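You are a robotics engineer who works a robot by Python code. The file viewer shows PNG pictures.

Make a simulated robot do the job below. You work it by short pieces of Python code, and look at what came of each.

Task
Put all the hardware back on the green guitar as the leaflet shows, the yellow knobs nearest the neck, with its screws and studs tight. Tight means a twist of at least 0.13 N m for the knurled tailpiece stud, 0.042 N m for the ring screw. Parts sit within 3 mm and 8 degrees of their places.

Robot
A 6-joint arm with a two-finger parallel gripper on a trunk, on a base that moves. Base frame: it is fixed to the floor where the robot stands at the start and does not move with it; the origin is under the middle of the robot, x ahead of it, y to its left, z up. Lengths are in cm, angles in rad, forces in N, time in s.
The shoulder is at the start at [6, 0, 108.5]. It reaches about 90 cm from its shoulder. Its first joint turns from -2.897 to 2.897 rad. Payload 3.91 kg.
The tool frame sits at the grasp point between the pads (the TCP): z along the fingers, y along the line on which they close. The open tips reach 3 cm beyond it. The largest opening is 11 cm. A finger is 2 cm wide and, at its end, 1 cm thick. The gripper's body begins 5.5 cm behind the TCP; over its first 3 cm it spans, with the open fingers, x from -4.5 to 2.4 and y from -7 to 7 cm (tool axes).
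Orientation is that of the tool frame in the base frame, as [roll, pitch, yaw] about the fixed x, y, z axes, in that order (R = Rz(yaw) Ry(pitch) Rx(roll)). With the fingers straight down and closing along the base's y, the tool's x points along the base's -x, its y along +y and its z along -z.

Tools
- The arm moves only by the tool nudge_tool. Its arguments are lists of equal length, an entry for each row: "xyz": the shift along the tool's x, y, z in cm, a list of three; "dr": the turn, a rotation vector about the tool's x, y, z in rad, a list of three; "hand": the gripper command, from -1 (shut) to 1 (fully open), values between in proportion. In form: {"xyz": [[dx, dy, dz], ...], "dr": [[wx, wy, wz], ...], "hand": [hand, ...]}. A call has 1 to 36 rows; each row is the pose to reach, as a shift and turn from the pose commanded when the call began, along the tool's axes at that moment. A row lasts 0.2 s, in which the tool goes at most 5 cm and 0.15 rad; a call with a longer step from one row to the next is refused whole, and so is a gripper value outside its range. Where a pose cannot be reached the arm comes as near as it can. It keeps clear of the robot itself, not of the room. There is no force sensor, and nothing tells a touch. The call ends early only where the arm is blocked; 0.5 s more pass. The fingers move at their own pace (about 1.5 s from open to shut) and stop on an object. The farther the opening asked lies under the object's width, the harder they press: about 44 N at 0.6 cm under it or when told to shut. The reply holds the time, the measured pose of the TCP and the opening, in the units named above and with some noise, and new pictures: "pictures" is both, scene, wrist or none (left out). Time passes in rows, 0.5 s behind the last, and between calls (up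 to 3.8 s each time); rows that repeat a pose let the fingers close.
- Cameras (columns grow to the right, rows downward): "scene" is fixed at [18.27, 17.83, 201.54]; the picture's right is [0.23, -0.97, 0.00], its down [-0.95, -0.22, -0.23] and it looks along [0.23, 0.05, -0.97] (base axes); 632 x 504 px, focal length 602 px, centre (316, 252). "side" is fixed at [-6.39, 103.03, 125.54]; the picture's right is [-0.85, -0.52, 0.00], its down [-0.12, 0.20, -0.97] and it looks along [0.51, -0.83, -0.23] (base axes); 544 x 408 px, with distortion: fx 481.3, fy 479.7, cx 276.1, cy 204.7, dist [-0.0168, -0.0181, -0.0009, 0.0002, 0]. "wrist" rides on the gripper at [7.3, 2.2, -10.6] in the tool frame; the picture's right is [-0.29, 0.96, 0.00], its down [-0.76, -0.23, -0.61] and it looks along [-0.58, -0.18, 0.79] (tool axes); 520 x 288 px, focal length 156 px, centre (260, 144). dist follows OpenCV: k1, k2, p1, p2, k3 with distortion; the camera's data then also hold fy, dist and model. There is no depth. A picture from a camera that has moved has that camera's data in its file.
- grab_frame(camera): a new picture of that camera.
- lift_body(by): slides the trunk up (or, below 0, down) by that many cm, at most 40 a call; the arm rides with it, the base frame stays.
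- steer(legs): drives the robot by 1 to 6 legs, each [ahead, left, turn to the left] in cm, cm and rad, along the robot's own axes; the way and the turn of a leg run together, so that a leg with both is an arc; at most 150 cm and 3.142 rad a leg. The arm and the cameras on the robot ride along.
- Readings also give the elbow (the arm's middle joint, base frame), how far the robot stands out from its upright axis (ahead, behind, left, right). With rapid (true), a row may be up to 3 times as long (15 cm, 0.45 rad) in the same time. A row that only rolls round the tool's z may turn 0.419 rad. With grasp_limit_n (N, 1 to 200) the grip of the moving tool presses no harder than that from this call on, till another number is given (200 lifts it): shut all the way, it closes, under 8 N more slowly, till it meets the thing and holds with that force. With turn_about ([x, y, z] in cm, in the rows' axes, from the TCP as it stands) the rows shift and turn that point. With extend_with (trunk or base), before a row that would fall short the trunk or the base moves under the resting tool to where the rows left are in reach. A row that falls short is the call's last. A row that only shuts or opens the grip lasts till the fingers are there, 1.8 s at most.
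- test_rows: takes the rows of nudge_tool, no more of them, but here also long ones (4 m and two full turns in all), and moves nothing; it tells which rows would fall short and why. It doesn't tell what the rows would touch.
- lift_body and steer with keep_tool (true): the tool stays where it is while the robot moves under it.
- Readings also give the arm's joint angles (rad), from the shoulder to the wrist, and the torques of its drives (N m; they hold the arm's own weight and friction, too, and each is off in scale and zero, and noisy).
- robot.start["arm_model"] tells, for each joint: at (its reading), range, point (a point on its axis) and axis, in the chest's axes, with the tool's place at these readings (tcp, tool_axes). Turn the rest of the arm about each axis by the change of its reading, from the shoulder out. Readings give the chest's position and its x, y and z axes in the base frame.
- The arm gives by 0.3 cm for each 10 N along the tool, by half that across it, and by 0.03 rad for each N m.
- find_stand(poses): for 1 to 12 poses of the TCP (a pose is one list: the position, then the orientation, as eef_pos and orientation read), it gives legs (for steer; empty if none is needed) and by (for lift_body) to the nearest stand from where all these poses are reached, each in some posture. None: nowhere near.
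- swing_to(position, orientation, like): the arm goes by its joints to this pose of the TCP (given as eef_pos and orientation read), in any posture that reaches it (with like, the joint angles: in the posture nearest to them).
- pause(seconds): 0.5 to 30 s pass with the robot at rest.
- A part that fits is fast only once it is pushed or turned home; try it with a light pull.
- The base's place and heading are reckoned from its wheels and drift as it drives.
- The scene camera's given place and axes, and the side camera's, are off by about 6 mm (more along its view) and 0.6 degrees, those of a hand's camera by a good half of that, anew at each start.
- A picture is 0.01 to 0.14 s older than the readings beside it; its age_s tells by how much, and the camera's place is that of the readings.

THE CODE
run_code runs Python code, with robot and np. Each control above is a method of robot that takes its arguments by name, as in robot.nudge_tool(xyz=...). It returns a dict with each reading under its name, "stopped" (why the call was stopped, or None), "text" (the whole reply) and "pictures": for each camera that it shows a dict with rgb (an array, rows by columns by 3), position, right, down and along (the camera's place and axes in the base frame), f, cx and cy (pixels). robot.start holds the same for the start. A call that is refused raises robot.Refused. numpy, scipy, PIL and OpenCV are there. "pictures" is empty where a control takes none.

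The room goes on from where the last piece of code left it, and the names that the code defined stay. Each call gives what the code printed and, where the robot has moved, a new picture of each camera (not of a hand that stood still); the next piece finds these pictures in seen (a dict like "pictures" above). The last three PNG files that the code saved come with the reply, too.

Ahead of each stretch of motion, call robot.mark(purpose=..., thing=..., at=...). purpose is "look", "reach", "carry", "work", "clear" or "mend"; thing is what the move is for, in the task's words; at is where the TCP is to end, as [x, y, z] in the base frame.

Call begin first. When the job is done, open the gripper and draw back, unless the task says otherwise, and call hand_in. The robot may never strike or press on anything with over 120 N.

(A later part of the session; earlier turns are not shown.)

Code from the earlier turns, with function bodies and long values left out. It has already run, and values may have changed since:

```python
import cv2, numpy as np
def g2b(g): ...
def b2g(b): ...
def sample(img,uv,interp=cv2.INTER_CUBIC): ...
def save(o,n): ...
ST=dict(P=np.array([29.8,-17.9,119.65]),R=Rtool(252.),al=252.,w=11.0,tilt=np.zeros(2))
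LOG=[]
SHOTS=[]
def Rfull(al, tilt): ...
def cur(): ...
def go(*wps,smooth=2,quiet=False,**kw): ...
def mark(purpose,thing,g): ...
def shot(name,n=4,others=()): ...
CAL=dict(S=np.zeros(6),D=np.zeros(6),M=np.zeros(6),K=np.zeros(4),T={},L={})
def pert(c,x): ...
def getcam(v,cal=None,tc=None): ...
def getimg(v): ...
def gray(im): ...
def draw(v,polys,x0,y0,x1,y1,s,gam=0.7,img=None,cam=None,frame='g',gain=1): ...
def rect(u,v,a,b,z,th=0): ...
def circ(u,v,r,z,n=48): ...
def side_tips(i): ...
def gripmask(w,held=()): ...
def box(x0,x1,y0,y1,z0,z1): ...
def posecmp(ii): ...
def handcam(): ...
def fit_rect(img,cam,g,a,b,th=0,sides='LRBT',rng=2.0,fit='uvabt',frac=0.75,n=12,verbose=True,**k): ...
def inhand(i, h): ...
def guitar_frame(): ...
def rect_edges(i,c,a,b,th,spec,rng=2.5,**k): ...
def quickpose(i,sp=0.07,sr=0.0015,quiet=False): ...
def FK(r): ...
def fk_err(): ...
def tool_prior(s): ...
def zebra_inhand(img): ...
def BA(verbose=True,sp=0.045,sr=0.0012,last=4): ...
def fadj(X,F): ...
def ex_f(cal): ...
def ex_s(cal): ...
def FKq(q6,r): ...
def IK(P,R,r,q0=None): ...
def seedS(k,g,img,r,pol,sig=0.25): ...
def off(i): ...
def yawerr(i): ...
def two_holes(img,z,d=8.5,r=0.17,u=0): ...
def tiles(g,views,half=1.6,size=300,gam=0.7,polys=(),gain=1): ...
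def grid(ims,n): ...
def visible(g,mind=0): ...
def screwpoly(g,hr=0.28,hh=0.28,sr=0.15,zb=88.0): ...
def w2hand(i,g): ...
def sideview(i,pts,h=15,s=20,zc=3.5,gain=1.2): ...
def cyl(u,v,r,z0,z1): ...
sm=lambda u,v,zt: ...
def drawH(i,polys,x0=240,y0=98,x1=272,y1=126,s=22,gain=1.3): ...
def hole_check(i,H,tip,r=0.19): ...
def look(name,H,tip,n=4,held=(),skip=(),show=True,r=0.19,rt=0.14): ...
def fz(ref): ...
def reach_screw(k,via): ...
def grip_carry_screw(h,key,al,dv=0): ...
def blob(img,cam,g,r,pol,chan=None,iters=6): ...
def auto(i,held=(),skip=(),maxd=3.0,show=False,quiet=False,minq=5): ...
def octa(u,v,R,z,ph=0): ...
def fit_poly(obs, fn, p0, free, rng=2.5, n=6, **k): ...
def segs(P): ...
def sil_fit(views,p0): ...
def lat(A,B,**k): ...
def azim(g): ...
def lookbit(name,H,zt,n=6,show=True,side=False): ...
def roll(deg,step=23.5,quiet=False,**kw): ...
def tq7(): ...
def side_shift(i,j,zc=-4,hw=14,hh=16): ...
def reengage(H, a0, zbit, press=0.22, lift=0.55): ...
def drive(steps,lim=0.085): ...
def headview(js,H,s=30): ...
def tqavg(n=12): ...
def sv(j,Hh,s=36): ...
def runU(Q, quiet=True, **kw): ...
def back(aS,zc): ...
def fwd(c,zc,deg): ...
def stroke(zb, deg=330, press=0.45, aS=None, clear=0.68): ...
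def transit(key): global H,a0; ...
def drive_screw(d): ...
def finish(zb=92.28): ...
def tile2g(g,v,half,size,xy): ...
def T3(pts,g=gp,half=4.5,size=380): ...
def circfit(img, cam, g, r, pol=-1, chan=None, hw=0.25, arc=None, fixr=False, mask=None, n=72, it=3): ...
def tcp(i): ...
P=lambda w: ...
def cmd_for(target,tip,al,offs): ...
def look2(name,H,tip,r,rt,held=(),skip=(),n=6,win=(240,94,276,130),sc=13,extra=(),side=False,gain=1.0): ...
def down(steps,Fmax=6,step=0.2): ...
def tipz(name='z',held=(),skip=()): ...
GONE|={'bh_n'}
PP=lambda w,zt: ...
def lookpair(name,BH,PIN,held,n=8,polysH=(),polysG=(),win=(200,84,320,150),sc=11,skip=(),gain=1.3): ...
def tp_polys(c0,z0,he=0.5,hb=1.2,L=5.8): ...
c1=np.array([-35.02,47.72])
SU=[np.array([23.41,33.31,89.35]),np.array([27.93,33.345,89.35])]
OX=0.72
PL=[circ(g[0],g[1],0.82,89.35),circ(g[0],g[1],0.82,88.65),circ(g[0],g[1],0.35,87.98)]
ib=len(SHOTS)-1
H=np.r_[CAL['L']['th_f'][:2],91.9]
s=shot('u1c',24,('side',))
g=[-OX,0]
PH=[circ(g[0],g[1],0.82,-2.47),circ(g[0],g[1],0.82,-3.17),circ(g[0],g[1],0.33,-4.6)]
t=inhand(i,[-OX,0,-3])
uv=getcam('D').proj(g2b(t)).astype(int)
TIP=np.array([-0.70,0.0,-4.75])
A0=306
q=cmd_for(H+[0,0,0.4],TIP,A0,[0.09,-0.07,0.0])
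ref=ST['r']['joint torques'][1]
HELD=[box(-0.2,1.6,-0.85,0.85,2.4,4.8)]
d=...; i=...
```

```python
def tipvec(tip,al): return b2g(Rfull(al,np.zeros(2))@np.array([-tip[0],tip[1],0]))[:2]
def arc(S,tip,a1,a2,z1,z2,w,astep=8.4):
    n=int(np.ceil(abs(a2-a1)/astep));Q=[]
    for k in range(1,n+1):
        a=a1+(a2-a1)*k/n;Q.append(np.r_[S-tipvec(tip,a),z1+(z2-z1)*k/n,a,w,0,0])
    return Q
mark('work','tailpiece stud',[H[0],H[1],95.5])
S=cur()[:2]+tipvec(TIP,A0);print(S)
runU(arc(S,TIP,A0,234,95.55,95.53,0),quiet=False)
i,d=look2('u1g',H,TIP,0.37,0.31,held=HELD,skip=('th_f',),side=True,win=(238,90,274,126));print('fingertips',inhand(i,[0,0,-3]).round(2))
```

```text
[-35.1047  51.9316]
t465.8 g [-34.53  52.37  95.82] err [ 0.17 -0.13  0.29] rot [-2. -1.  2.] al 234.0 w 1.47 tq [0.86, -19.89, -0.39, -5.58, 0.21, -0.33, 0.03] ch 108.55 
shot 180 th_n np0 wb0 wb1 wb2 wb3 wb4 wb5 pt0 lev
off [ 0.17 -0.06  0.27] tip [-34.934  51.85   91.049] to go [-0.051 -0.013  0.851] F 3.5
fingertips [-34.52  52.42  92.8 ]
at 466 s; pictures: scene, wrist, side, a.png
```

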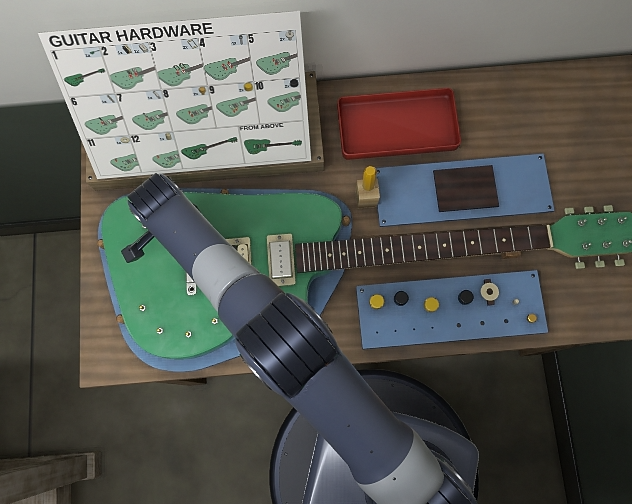

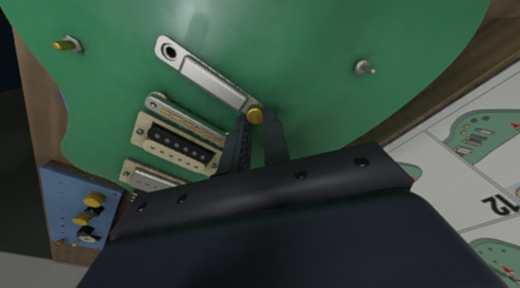

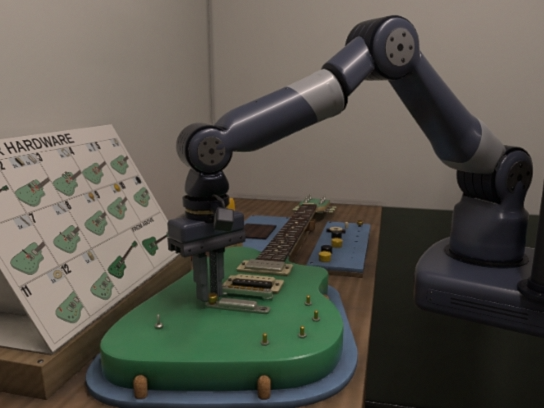

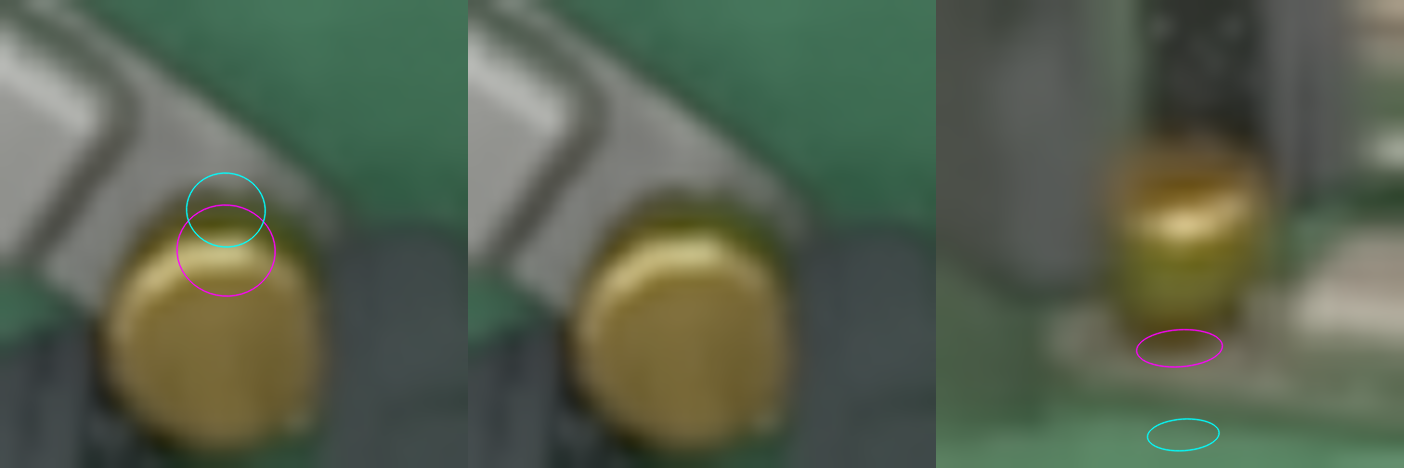

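```python
def sil(img,cam,uc,z0,vlist,side,zguess,chan):
    # height at which the far silhouette crosses the plane u=uc+side*0.9
    out=[]
    for v in vlist:
        zs=np.linspace(zguess-0.45,zguess+0.45,91);P=np.c_[np.full(91,uc+side*0.9),np.full(91,v),zs]
        pr=sample(img@np.array(chan,np.float32),cam.proj(g2b(P)));g=np.abs(np.gradient(pr));w=np.clip(g-0.5*g.max(),0,None);out.append((w*zs).sum()/w.sum()-z0)
    C=b2g(cam.C);E=np.degrees(np.arctan2(C[2]-zguess,abs(C[0]-uc-side*0.9)))
    return round(float(np.median(out)),3),round(float(np.std(out)),3),round(float(E),1)
ch=[1,-0.7,0.3];uc=-35.02
for nm,img,cam,sd in [('D',SHOTS[172]['side'],getcam('D'),1),('D173',SHOTS[173]['side'],getcam('D'),1)]+[(j,getimg(j),getcam(j),-1) for j in(171,173)]:
    print(nm,'block',sil(img,cam,uc,91.6,np.linspace(46,49.5,8),sd,92.7,[1,0,0]),'ears',sil(img,cam,uc,91.6,[43.3,43.6,44,44.4,51.1,51.5,51.9,52.2],sd,92.05,[1,0,0]))
for j in (65,134,'S',165,166):
    sd=1 if j in(65,134,'S') else -1
    print(j,'block',sil(getimg(j),getcam(j),33.63,86.74,np.linspace(61,63,8),sd,87.8,[1,0,-0.6]),'ears',sil(getimg(j),getcam(j),33.63,86.74,[64.4,64.7,65,65.3],sd,87.2,[1,0,-0.6]))
c1=np.array([-35.02,47.72]);PL=tp_polys(c1,91.6,0.42,1.2)
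save(np.hstack([tiles([-35,50.5,92.5],[j],2.2,500,polys=PL,gain=1.2)[0] for j in (173,179,180)]),'a.png')
```

```text
Traceback (most recent call last):
  File "code169", line 11, in <module>
    print(nm,'block',sil(img,cam,uc,91.6,np.linspace(46,49.5,8),sd,92.7,[1,0,0]),'ears',sil(img,cam,uc,91.6,[43.3,43.6,44,44.4,51.1,51.5,51.9,52.2],sd,92.05,[1,0,0]))
                     ~~~^^^^^^^^^^^^^^^^^^^^^^^^^^^^^^^^^^^^^^^^^^^^^^^^^^^^^^^^
  File "code169", line 6, in sil
    pr=sample(img@np.array(chan,np.float32),cam.proj(g2b(P)));g=np.abs(np.gradient(pr));w=np.clip(g-0.5*g.max(),0,None);out.append((w*zs).sum()/w.sum()-z0)
                                                                       ~~~~~~~~~~~^^^^
ValueError: Shape of array too small to calculate a numerical gradient, at least (edge_order + 1) elements are required.
at 466 s; pictures: none, as the robot has not moved
```

```python
def sil(img,cam,uc,z0,vlist,side,zguess,chan):
    out=[]
    for v in vlist:
        zs=np.linspace(zguess-0.45,zguess+0.45,91);P=np.c_[np.full(91,uc+side*0.9),np.full(91,v),zs]
        pr=np.ravel(sample((img@np.array(chan,np.float32)).astype(np.float32),cam.proj(g2b(P))[None]));g=np.abs(np.gradient(pr));w=np.clip(g-0.5*g.max(),0,None);out.append((w*zs).sum()/w.sum()-z0)
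    C=b2g(cam.C);E=np.degrees(np.arctan2(C[2]-zguess,abs(C[0]-uc-side*0.9)))
    return round(float(np.median(out)),3),round(float(np.std(out)),3),round(float(E),1)
uc=-35.02
for nm,img,cam,sd in [('D',SHOTS[172]['side'],getcam('D'),1),('D173',SHOTS[173]['side'],getcam('D'),1)]+[(j,getimg(j),getcam(j),-1) for j in(171,173)]:
    print(nm,'block',sil(img,cam,uc,91.6,np.linspace(46,49.5,8),sd,92.7,[1,0,0]),'ears',sil(img,cam,uc,91.6,[43.3,43.6,44,44.4,51.1,51.5,51.9,52.2],sd,92.05,[1,0,0]))
for j in (65,134,'S',165,166):
    sd=1 if j in(65,134,'S') else -1
    print(j,'block',sil(getimg(j),getcam(j),33.63,86.74,np.linspace(61,63,8),sd,87.8,[1,0,-0.6]),'ears',sil(getimg(j),getcam(j),33.63,86.74,[64.4,64.7,65,65.3],sd,87.2,[1,0,-0.6]))
c1=np.array([-35.02,47.72]);PL=tp_polys(c1,91.6,0.42,1.2)
save(np.hstack([tiles([-35,50.5,92.5],[j],2.2,500,polys=PL,gain=1.2)[0] for j in (173,179,180)]),'a.png')
```

```text
D block (1.217, 0.02, 26.2) ears (0.453, 0.105, 26.7)
D173 block (1.233, 0.016, 26.2) ears (0.518, 0.074, 26.7)
171 block (0.899, 0.081, 57.5) ears (0.441, 0.045, 58.9)
173 block (0.787, 0.062, 63.7) ears (0.417, 0.054, 64.6)
65 block (1.115, 0.01, 38.8) ears (0.404, 0.127, 39.4)
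134 block (1.071, 0.027, 35.5) ears (0.454, 0.167, 36.2)
S block (0.966, 0.044, 67.8) ears (0.435, 0.053, 67.9)
165 block (1.123, 0.022, 61.4) ears (0.614, 0.118, 62.3)
166 block (1.093, 0.019, 58.8) ears (0.593, 0.127, 60.0)
at 466 s; pictures: a.png
```

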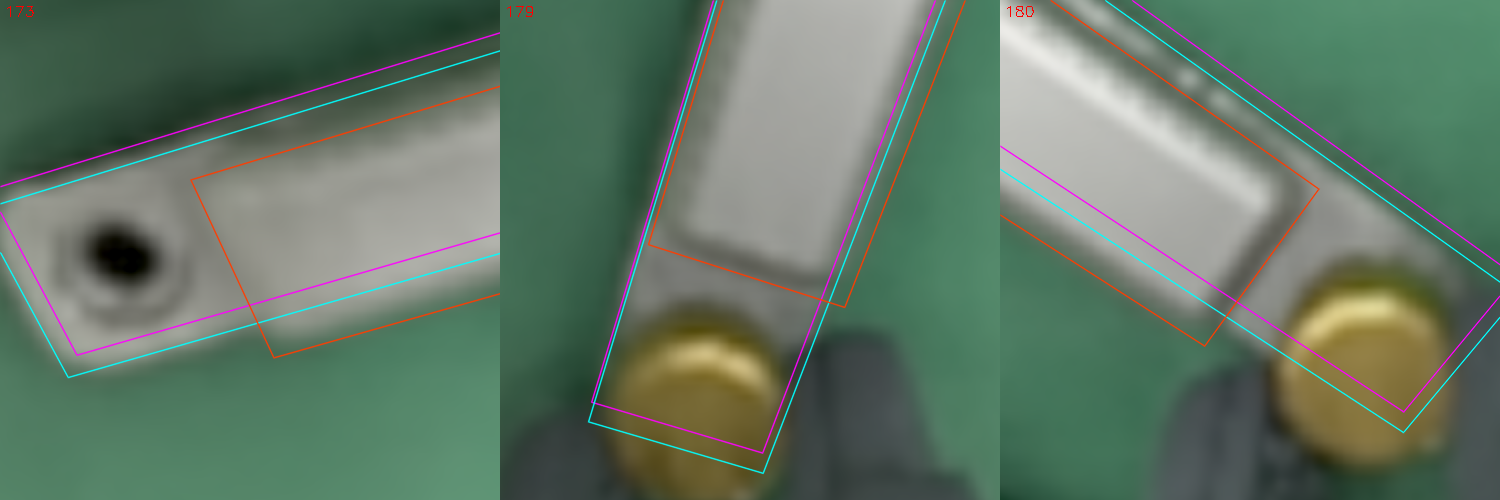

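```python
TA=np.array([-0.74,0,0]);AH,AL=309,231;WO=2.2
def cyc(S,tip,z,dz,ah=None,al=None):
    # open, swing back, close, turn; starts at the end of a stroke
    ah=ah or AH;al=al or AL;q=cur() if cyc.q is None else cyc.q
    Q=[q.copy()];o=q.copy();o[4]=WO;Q.append(o)
    Q+=arc(S,tip,q[3],ah,q[2],z,WO,16);Q.append(Q[-1].copy());c=Q[-1].copy();c[4]=0;Q.append(c)
    Q+=arc(S,tip,ah,al,z,z-dz,0,16);cyc.q=Q[-1].copy();return Q
def cycles(S,tip,zs,dz=0.03,**kw):
    cyc.q=None;Q=[]
    for z in zs: Q+=cyc(S,tip,z,dz,**kw)
    r=runU(Q,rapid=True);print(' t',r['t'],'w',r['grip_width'],'tq',r['joint torques'],'F %.1f'%fz(ref),'rot',(LOG[-1]['er']*1000).round(0));return r
def studtop(j,H):
    # side camera: height of the head's top, from its far edge, and of its highlight
    c=getcam('D');im=SHOTS[j]['side'];y=(im@np.array([0.7,0.3,-1],np.float32)).astype(np.float32);o=[]
    e=b2g(c.C)[:2]-H[:2];e/=np.linalg.norm(e);n=np.array([-e[1],e[0]])
    zs=np.linspace(92.2,94,181)
    for t in(-0.2,-0.1,0,0.1,0.2):
        P=np.c_[np.tile(H[:2]-0.72*e+t*n,(181,1)),zs];pr=np.ravel(sample(y,c.proj(g2b(P))[None]));g=-np.gradient(pr)*(zs>92.5)
        k=np.argmax(g*(pr<0.75*pr.max()));w=np.clip(g-0.4*g[k],0,None)*(abs(zs-zs[k])<0.25);o.append((w*zs).sum()/w.sum())
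    g=gray(im);P=np.c_[np.tile(H[:2]+0.72*e,(181,1)),zs];pr=np.ravel(sample(g,c.proj(g2b(P))[None]));w=np.clip(pr-0.8*pr.max(),0,None)
    return round(float(np.mean(o)),3),round(float((w*zs).sum()/w.sum()),3)
def studview(js,H):
    uv=getcam('D').proj(g2b(np.r_[H[:2],92.7])).astype(int)
    return np.hstack([draw('D',[circ(H[0],H[1],0.82,z) for z in(92.04,92.74,93.33)],uv[0]-12,uv[1]-12,uv[0]+12,uv[1]+12,15,img=SHOTS[j]['side'],gain=1.4) for j in js])
j0=i;print(studtop(j0,H));js=[j0]
for zs in ([95.8,95.77],[95.74,95.71]):
    cycles(S,TA,zs);i,d=look2('u1',H,TIP,0.37,0.31,held=HELD,skip=('th_f',),side=True,win=(238,90,274,126));print('  fingertips',inhand(i,[0,0,-3]).round(2),studtop(i,H));js.append(i)
save(studview(js,H),'b.png')
```

```text
(93.221, 93.388)
 t 472.6 w 1.47 tq [0.62, -22.32, -0.39, -6.83, 0.17, -0.37, 0.05] F -0.6 rot [-3. -4.  2.]
shot 181 th_n wb0 wb1 wb2 wb3 wb4 wb5 pt0 lev
off [ 0.12 -0.07  0.01] tip [-34.944  51.878  91.002] to go [-0.041 -0.041  0.898] F -0.6
  fingertips [-34.51  52.43  92.75] (93.403, 93.368)
 t 479.4 w 1.54 tq [0.22, -21.75, -0.36, -5.42, 0.31, 0.28, -0.03] F 0.3 rot [-1. -1. -3.]
shot 182 th_n wb0 wb1 wb2 wb3 wb4 wb5 pt0 lev
off [ 0.16 -0.06  0.01] tip [-34.916  51.892  90.937] to go [-0.069 -0.055  0.963] F 0.3
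  fingertips [-34.48  52.44  92.69] (93.378, 93.302)
at 479 s; pictures: scene, wrist, side, a.png, b.png
```

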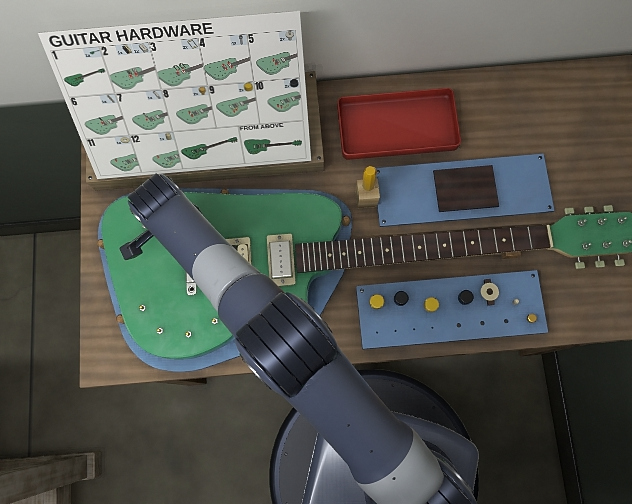

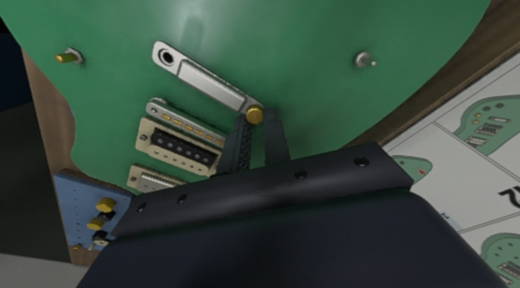

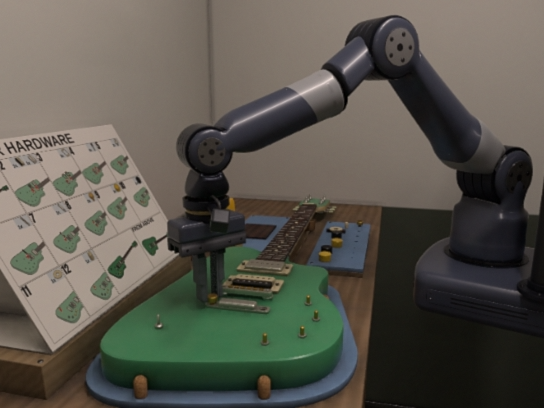

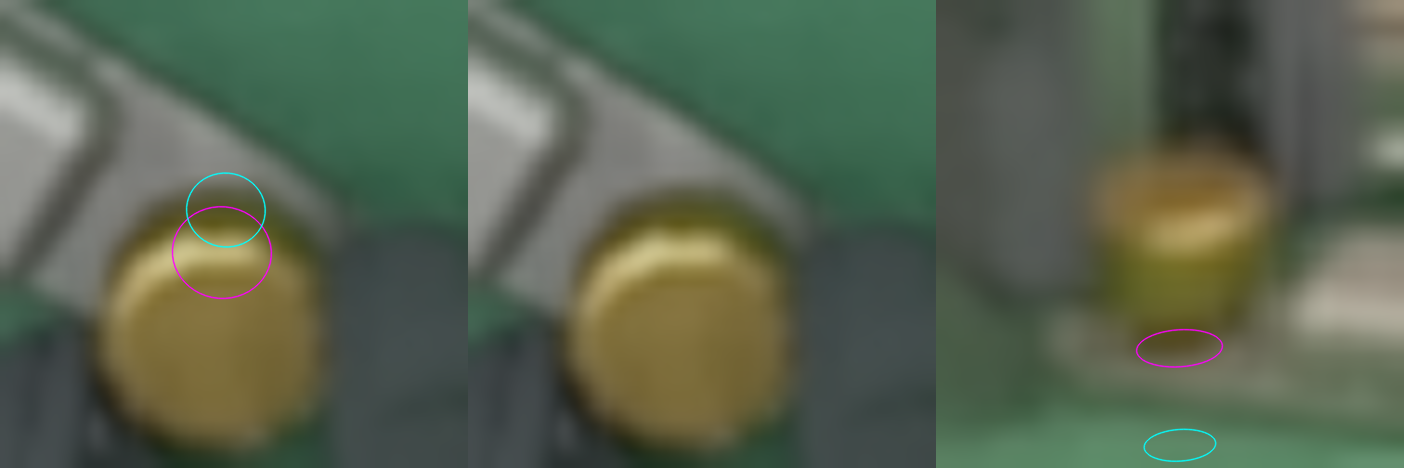

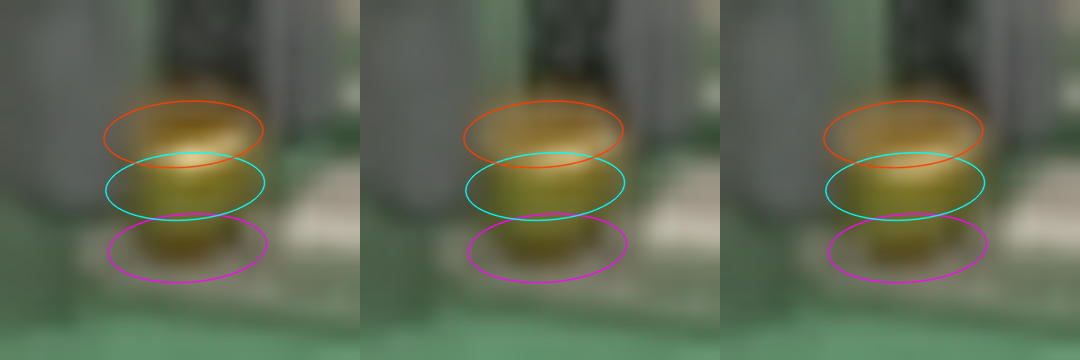

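```python
z=95.69
def more(n,S,tip,skip,**kw):
    global z,i
    for _ in range(n):
        r=cycles(S,tip,[z,z-0.027],0.027,**kw);z-=0.054
        s=shot('u',6,('side',));i=len(SHOTS)-1;auto(i,HELD,skip=skip,quiet=True);quickpose(i,quiet=True)
        print('   fingertips',inhand(i,[0,0,-3]).round(2),'top',studtop(i,H),'head in hand',circfit(getimg(i),handcam(),[tip[0],0,-2.52],0.8,chan=[1,0,-1],hw=0.2,fixr=True)[0].round(2));js.append(i)
        if abs(tq7())>0.11 or fz(ref)>8: break
more(5,S,TA,('th_f',))
save(studview(js[-4:],H),'b.png')
save(np.hstack([drawH(j,[],232,86,280,132,10,gain=1.3) for j in js[-3:]]),'a.png')
```

```text
t 486.1 w 1.54 tq [0.82, -21.88, -0.47, -6.38, 0.29, -0.3, 0.04] F 0.1 rot [-2. -3. -3.]
   fingertips [-34.49  52.42  92.72] top (93.261, 93.267) head in hand [-0.77 -0.01 -2.52]
 t 493.0 w 1.54 tq [2.43, -22.02, -0.32, -7.19, -0.23, -0.48, 0.09] F -0.1 rot [-2.  2. -3.]
   fingertips [-34.48  52.45  92.65] top (93.206, 93.216) head in hand [-0.78 -0.01 -2.52]
 t 499.7 w 1.54 tq [0.28, -22.0, -0.34, -7.4, 0.38, -0.6, 0.09] F -0.1 rot [-0.  1. -3.]
   fingertips [-34.48  52.45  92.59] top (93.19, 93.157) head in hand [-0.78 -0.01 -2.52]
 t 506.6 w 1.54 tq [2.17, -21.56, -0.32, -7.29, -0.02, -0.17, 0.06] F 0.7 rot [-3. -4.  5.]
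   fingertips [-34.53  52.39  92.55] top (93.101, 93.087) head in hand [-0.71 -0.02 -2.52]
 t 513.4 w 1.54 tq [0.25, -21.94, -0.41, -6.89, 0.31, -0.56, 0.06] F 0.0 rot [-1. -3. -5.]
   fingertips [-34.48  52.44  92.49] top (93.069, 93.059) head in hand [-0.79 -0.01 -2.52]
at 513 s; pictures: scene, wrist, side, b.png, a.png
```

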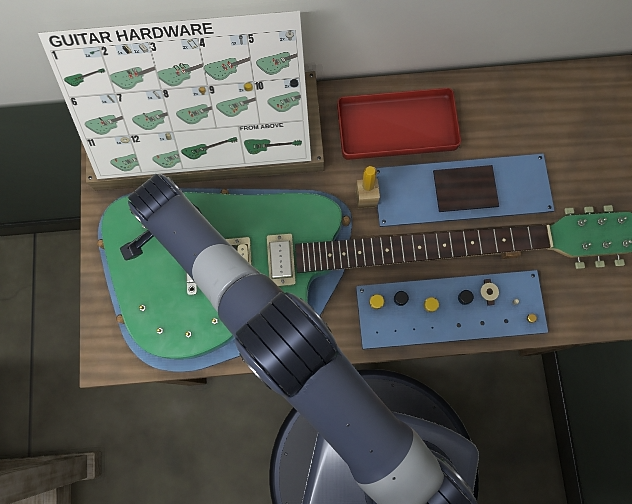

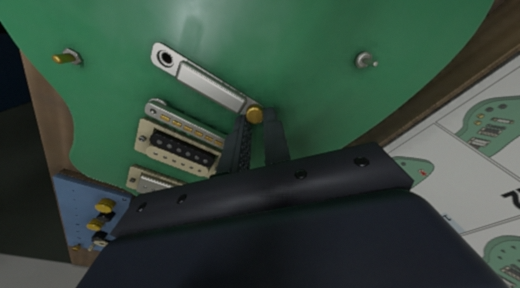

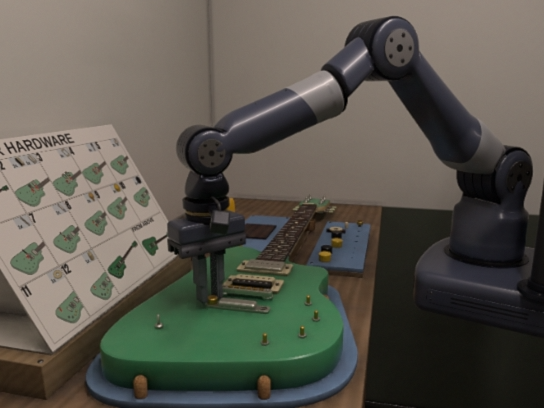

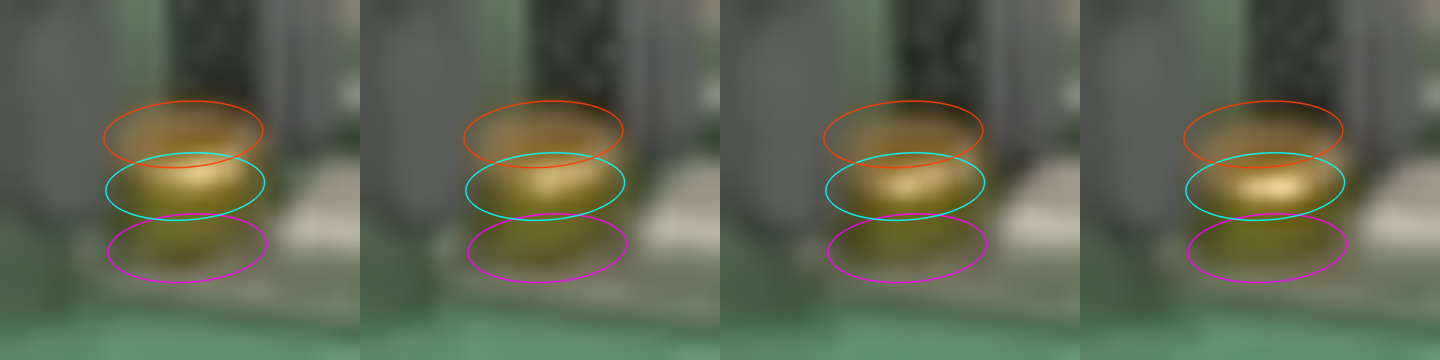

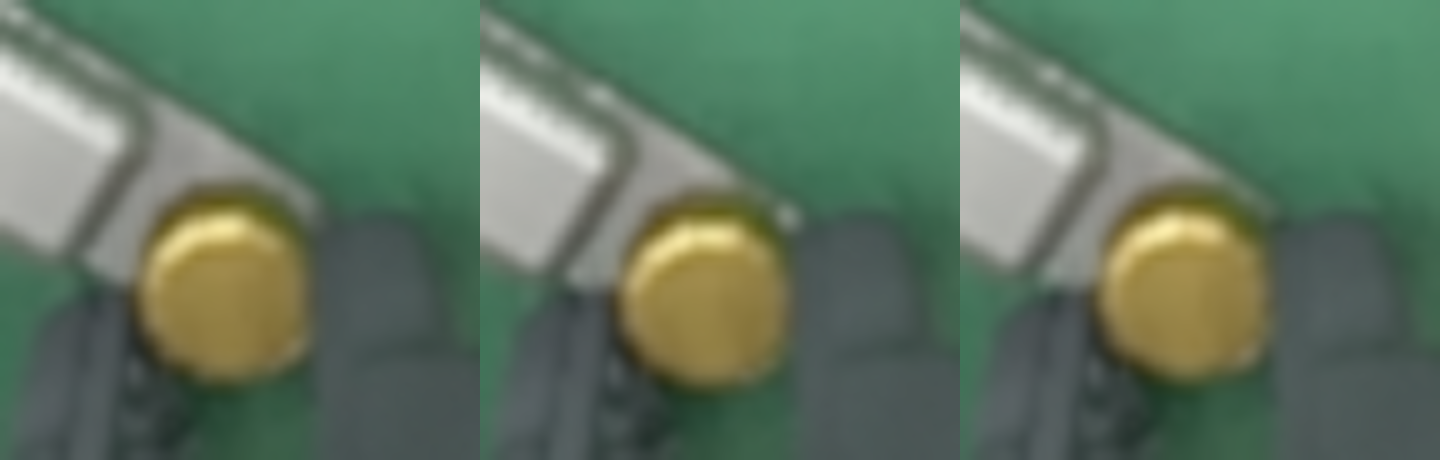

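```python
more(5,S,TA,('th_f',))
save(studview(js[-4:],H),'b.png')
save(np.hstack([drawH(j,[],232,86,280,132,10,gain=1.3) for j in js[-3:]]),'a.png')
```

```text
t 520.2 w 1.54 tq [1.78, -22.09, -0.5, -7.05, -0.17, 0.02, -0.04] F -0.2 rot [-3.  0. -1.]
   fingertips [-34.55  52.37  92.42] top (92.88, 93.024) head in hand [-0.67 -0.02 -2.52]
 t 526.9 w 1.49 tq [1.44, -21.26, -0.35, -5.98, 0.06, 0.45, 0.14] F 1.2 rot [-0. -0.  3.]
   fingertips [-34.54  52.39  92.4 ] top (92.886, 92.933) head in hand [-0.71 -0.01 -2.52]
at 527 s; pictures: scene, wrist, side, b.png, a.png
```

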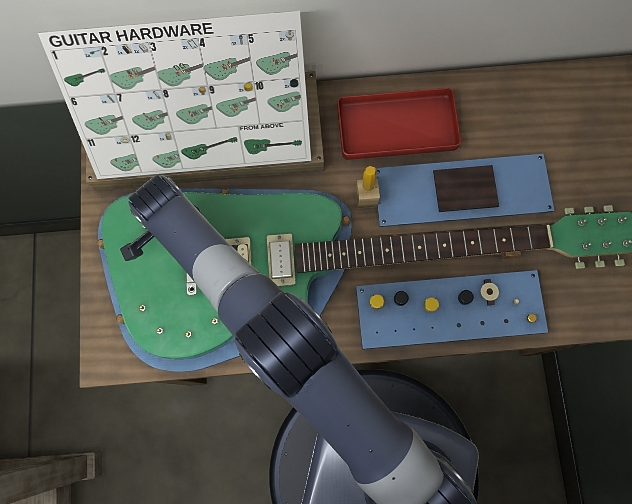

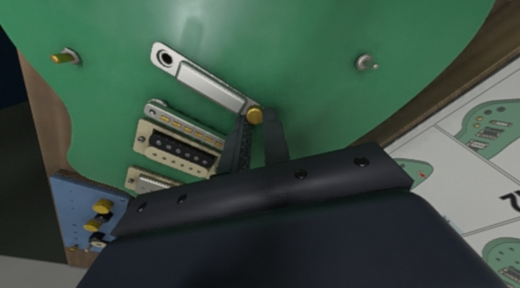

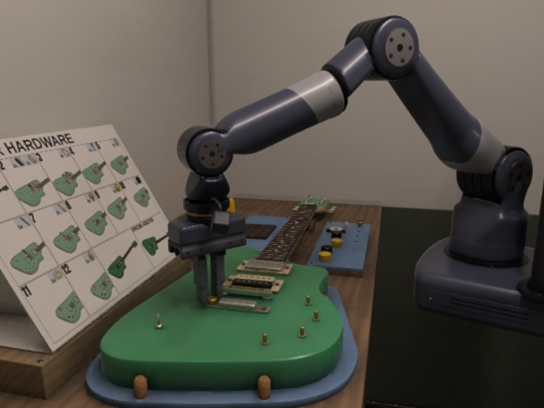

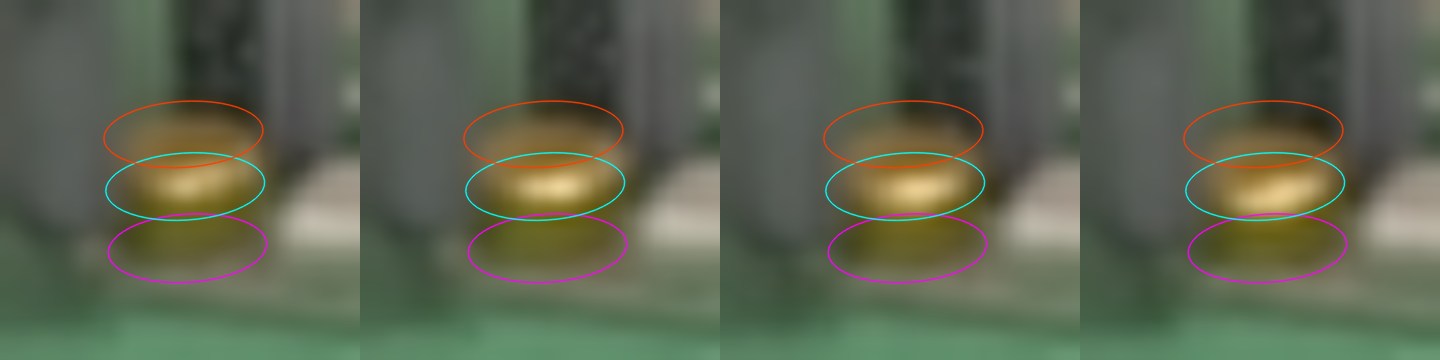

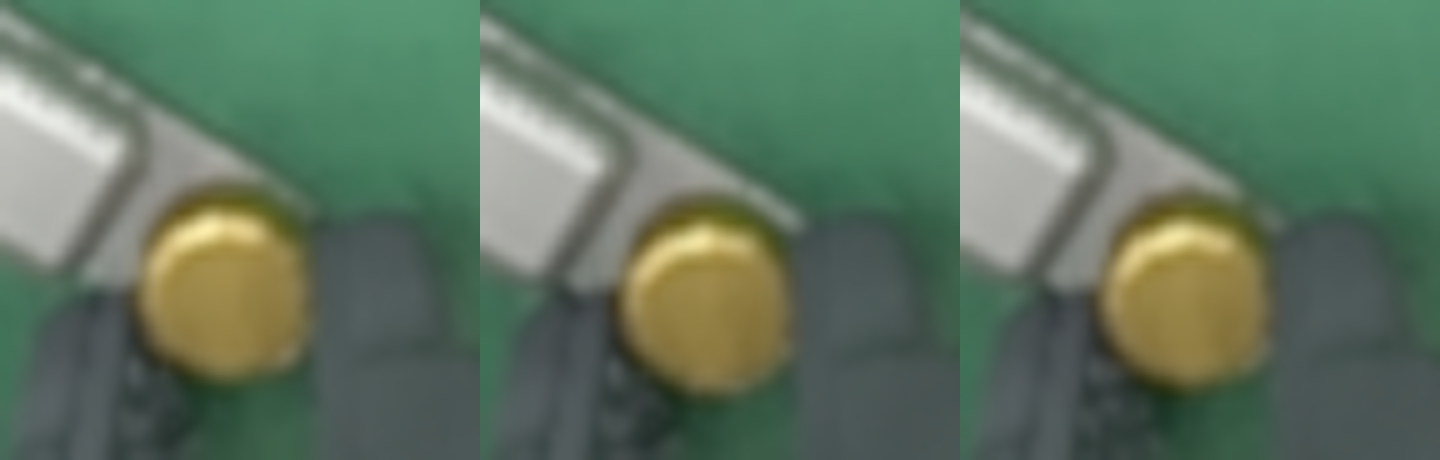

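```python
def tight(S,tip,z,ah=306,angles=(286,266,246)):
    cyc.q=None;Q=cyc(S,tip,z,0.0,ah,angles[0]);T=[]
    runU(Q,rapid=True);T.append(tq7());print(ST['al'],ST['r']['joint torques'],'w',ST['r']['grip_width'],'rot',(LOG[-1]['er']*1000).round(0))
    for a in angles[1:]:
        runU(arc(S,tip,ST['al'],a,z,z,0));T.append(tq7());print(ST['al'],ST['r']['joint torques'],'w',ST['r']['grip_width'],'rot',(LOG[-1]['er']*1000).round(0))
    return T
T=tight(S,TA,z)
s=shot('u',8,('side',));i=len(SHOTS)-1;auto(i,HELD,skip=('th_f',),quiet=True);quickpose(i,quiet=True);js.append(i)
print(T,inhand(i,[0,0,-3]).round(2),studtop(i,H))
save(studview(js[-3:],H),'b.png');save(np.hstack([drawH(j,[],232,86,280,132,10,gain=1.3) for j in js[-2:]]),'a.png')
```

```text
286.0 [0.28, -21.72, -0.28, -6.66, 0.4, -0.03, 0.15] w 1.54 rot [ 3. -2.  0.]
266.0 [0.8, -23.69, -0.42, -7.0, 0.51, -0.26, -0.02] w 1.5 rot [1. 1. 1.]
246.0 [0.26, -22.76, -0.34, -6.91, 0.49, -0.44, 0.2] w 1.51 rot [-5. -4.  3.]
[0.15, -0.02, 0.2] [-34.64  52.55  92.39] (92.922, 92.912)
at 532 s; pictures: scene, wrist, side, b.png, a.png
```

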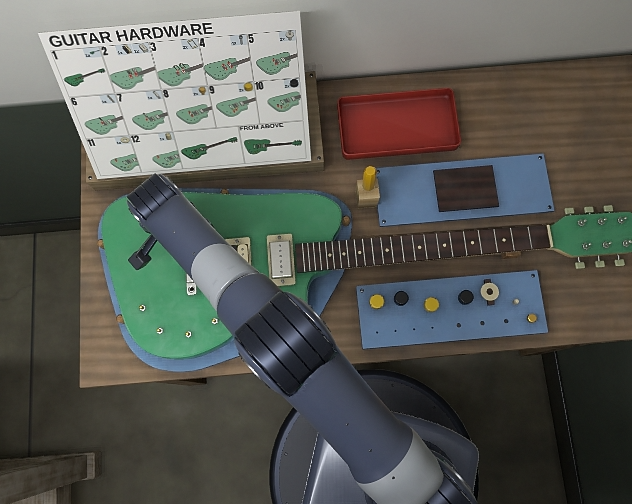

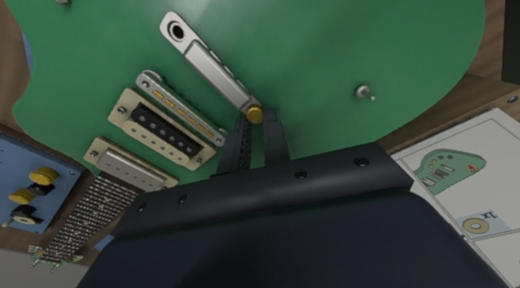

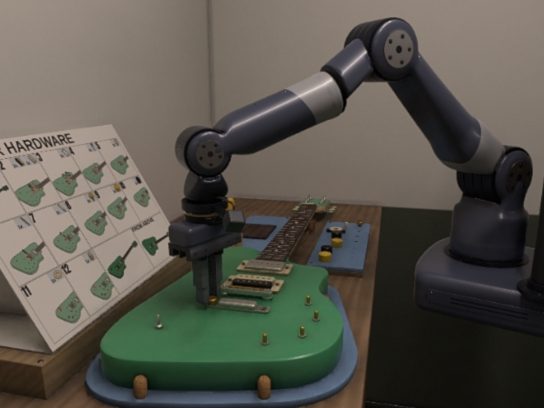

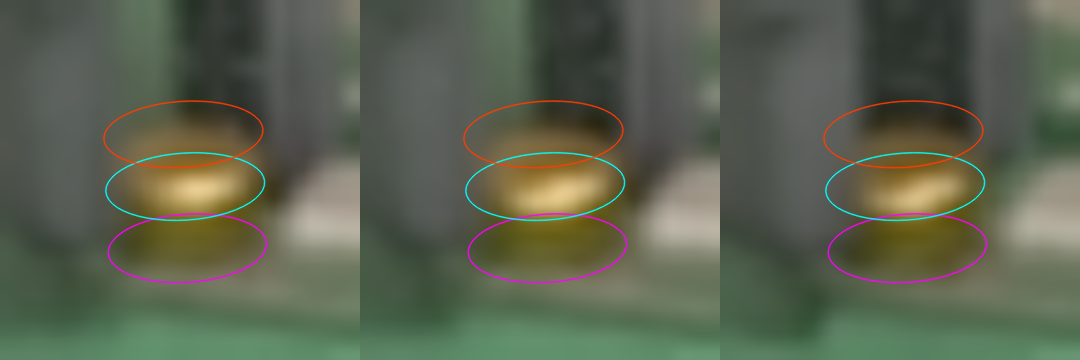

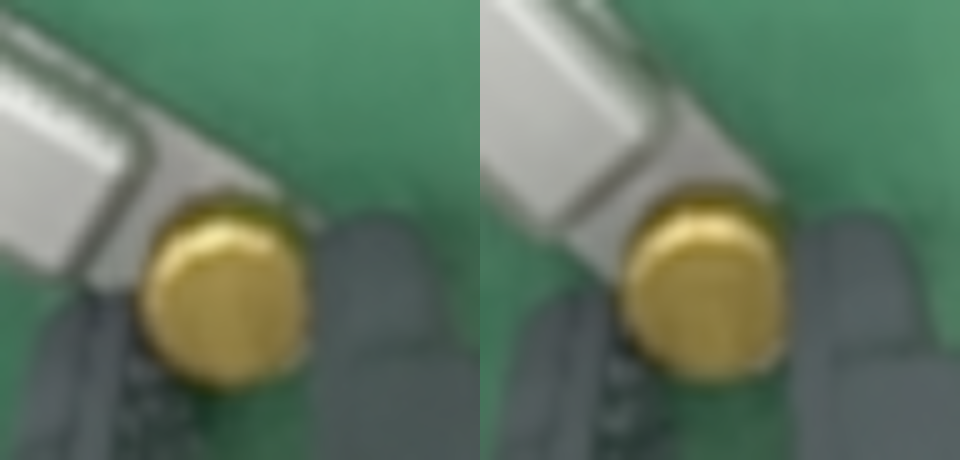

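```python
for a in (241,236):
    runU(arc(S,TA,ST['al'],a,z,z,0));print(ST['al'],ST['r']['joint torques'],'w',ST['r']['grip_width'],'rot',(LOG[-1]['er']*1000).round(0))
s=shot('u',8,('side',));i=len(SHOTS)-1;auto(i,HELD,skip=('th_f',),quiet=True);quickpose(i,quiet=True);js.append(i)
print(inhand(i,[0,0,-3]).round(2),studtop(i,H));save(studview(js[-3:],H),'b.png')
```

```text
241.0 [0.21, -21.96, -0.34, -7.22, 0.13, 0.2, 0.08] w 1.5 rot [-2.  4.  2.]
236.0 [1.33, -21.8, -0.39, -7.1, 0.32, -0.18, 0.19] w 1.51 rot [-3.  1.  4.]
[-34.56  52.46  92.41] (92.887, 92.912)
at 533 s; pictures: scene, wrist, side, b.png
```

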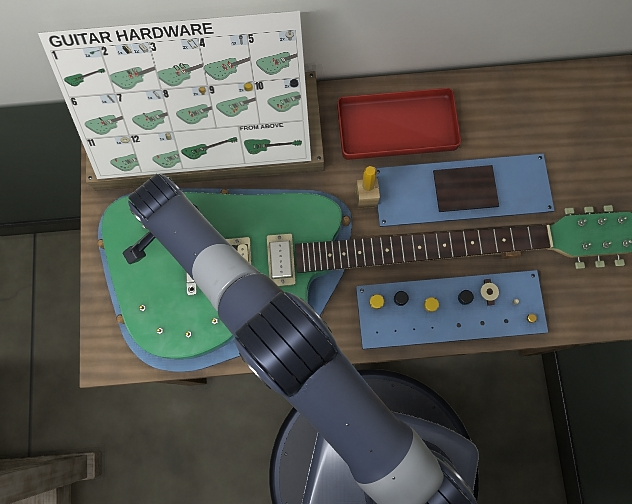

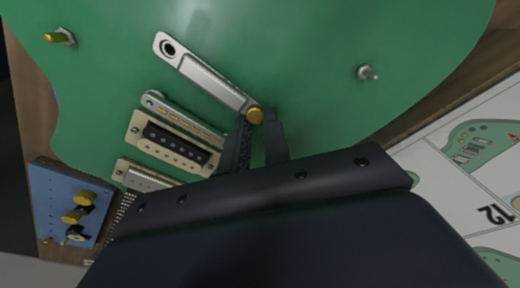

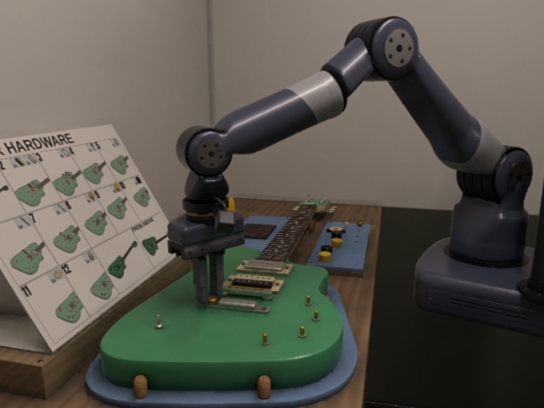

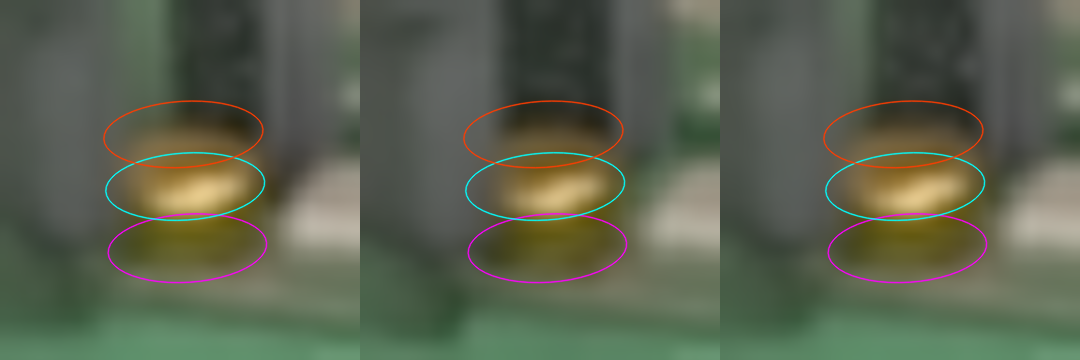

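```python
mark('clear','tailpiece stud',[-34.6,52.4,98])
go(dict(w=WO),dict(z=96.6,step=0.7),dict(z=98.0,w=2.6,al=244,step=1.5),smooth=1,quiet=True)
s=shot('u1z',8,('side',));jp=len(SHOTS)-1;GONE|={'th_f'};auto(jp);quickpose(jp,quiet=True)
mark('reach','tailpiece stud',SU[1]+[OX,0,2.45])
go(dict(p=(-30,51,99.4),al=252),dict(p=(23,35,97.5),w=3.0,al=356),dict(p=(SU[1][0]+OX-0.05,33.37,94.6),al=360,n=2),dict(z=93.3,n=1))
s=shot('u2a',8,('side','scene'));i=len(SHOTS)-1;auto(i);quickpose(i,quiet=True)
g,r=circfit(getimg(i),getcam(i),SU[1]-[0,0,0.07],0.82,chan=[1,0,-1]);print(g,r,circfit.sg,'tips',inhand(i,[0,0,-3]).round(3),'off',off(i).round(2))
PL=[circ(g[0],g[1],0.82,89.35),circ(g[0],g[1],0.82,88.65),circ(g[0],g[1],0.35,87.98)]
save(np.hstack(tiles(g,[i],1.8,450,polys=PL,gain=1.3)+tiles(g,[i],1.8,450,gain=1.3)+tiles([-35,48.7,92.3],[jp],6,450,gain=1.2)),'a.png')
```

```text
shot 192 th_n np0 np1 np2 np3 np4 np5 wb0 wb1 wb2 wb3 wb4 wb5 lev
t539.6 g [28.72 33.2  93.45] err [ 0.12 -0.17  0.15] rot [ 2. -2. -0.] al 360.0 w 2.94 tq [0.73, -13.09, -0.52, -3.95, 0.02, -0.09, 0.05] ch 108.54 
shot 193 
[27.7761 33.3709 89.28  ] 0.792564820158356 0.012208234741281007 tips [28.7   33.259 90.442] off [ 0.09 -0.12  0.14]
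at 540 s; pictures: scene, wrist, side, a.png
```

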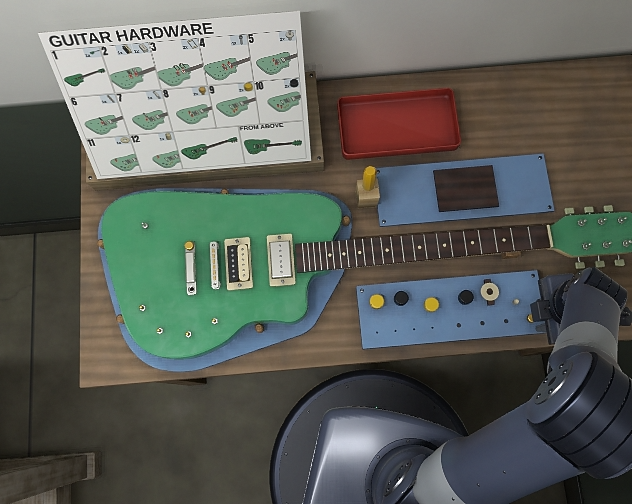

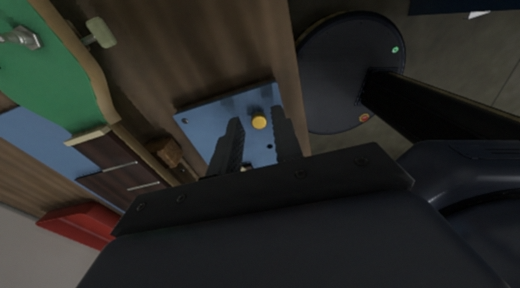

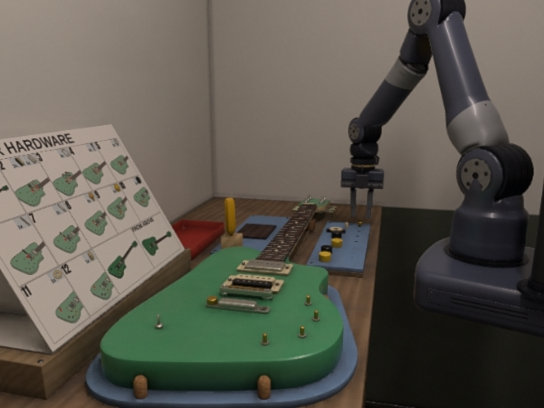

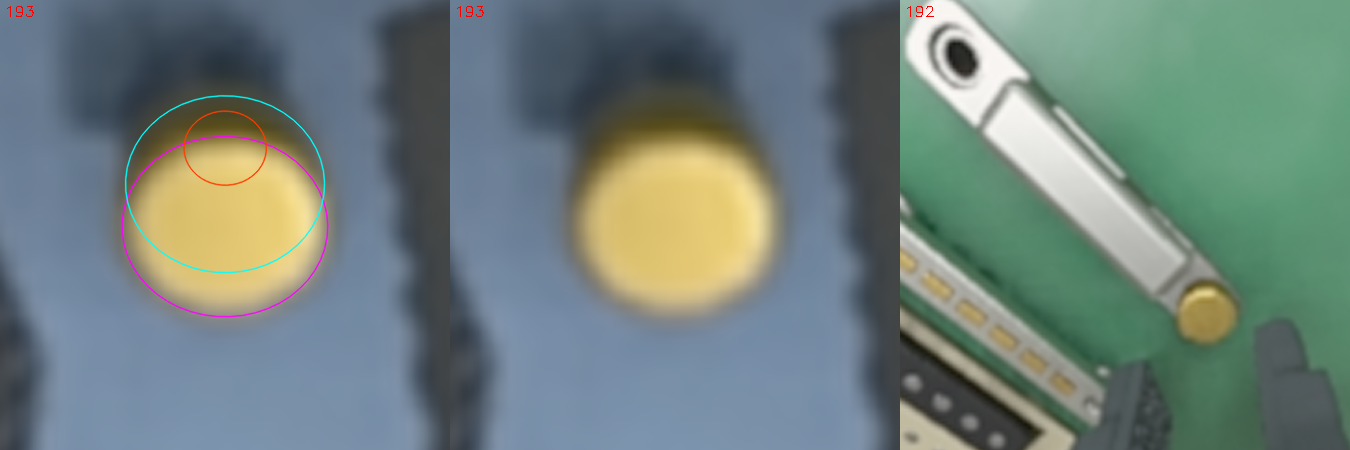

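```python
go(dict(uv=cur()[:2]+[-0.12,0.08],z=92.5,w=2.7,step=0.9),dict(z=91.74,w=2.4,step=0.7))
s=shot('u2b',8,('side',));i=len(SHOTS)-1;auto(i);quickpose(i,quiet=True);print(off(i).round(2))
zt=89.35-inhand(i,[0,0,0])[2];g,r=circfit(getimg(i),handcam(),[OX,0,zt-0.02],0.8,chan=[1,0,-1],hw=0.25);print(g,r,circfit.sg)
print(blob(getimg(i),getcam(i),[23.39,33.32,87.98],0.37,-1),blob(getimg(176),getcam(176),[23.39,33.32,87.98],0.37,-1))
PH=[circ(g[0],g[1],0.82,zt),circ(g[0],g[1],0.82,zt-0.7)]+[rect(0,sy*(ST['r']['grip_width']/2+0.5),2,1,-3) for sy in(1,-1)]
save(np.hstack([drawH(i,PH,236,102,284,146,12,gain=1.4),drawH(i,[],236,102,284,146,12,gain=1.4)]),'a.png')
```

```text
t541.0 g [28.51 33.25 91.75] err [ 0.03 -0.2   0.01] rot [-2.  1.  3.] al 360.0 w 2.42 tq [0.77, -13.99, -0.33, -3.95, 0.08, 0.04, 0.02] ch 108.54 
shot 194 
[ 0.02 -0.14  0.03]
[ 0.6986  0.0009 -2.4358] 0.7764088929335264 0.013235928763985362
(array([23.3466, 33.2997, 87.98  ]), np.float64(66.89554765790317)) (array([23.4088, 33.3095, 87.98  ]), np.float64(141.9323797825469))
at 541 s; pictures: scene, wrist, side, a.png
```

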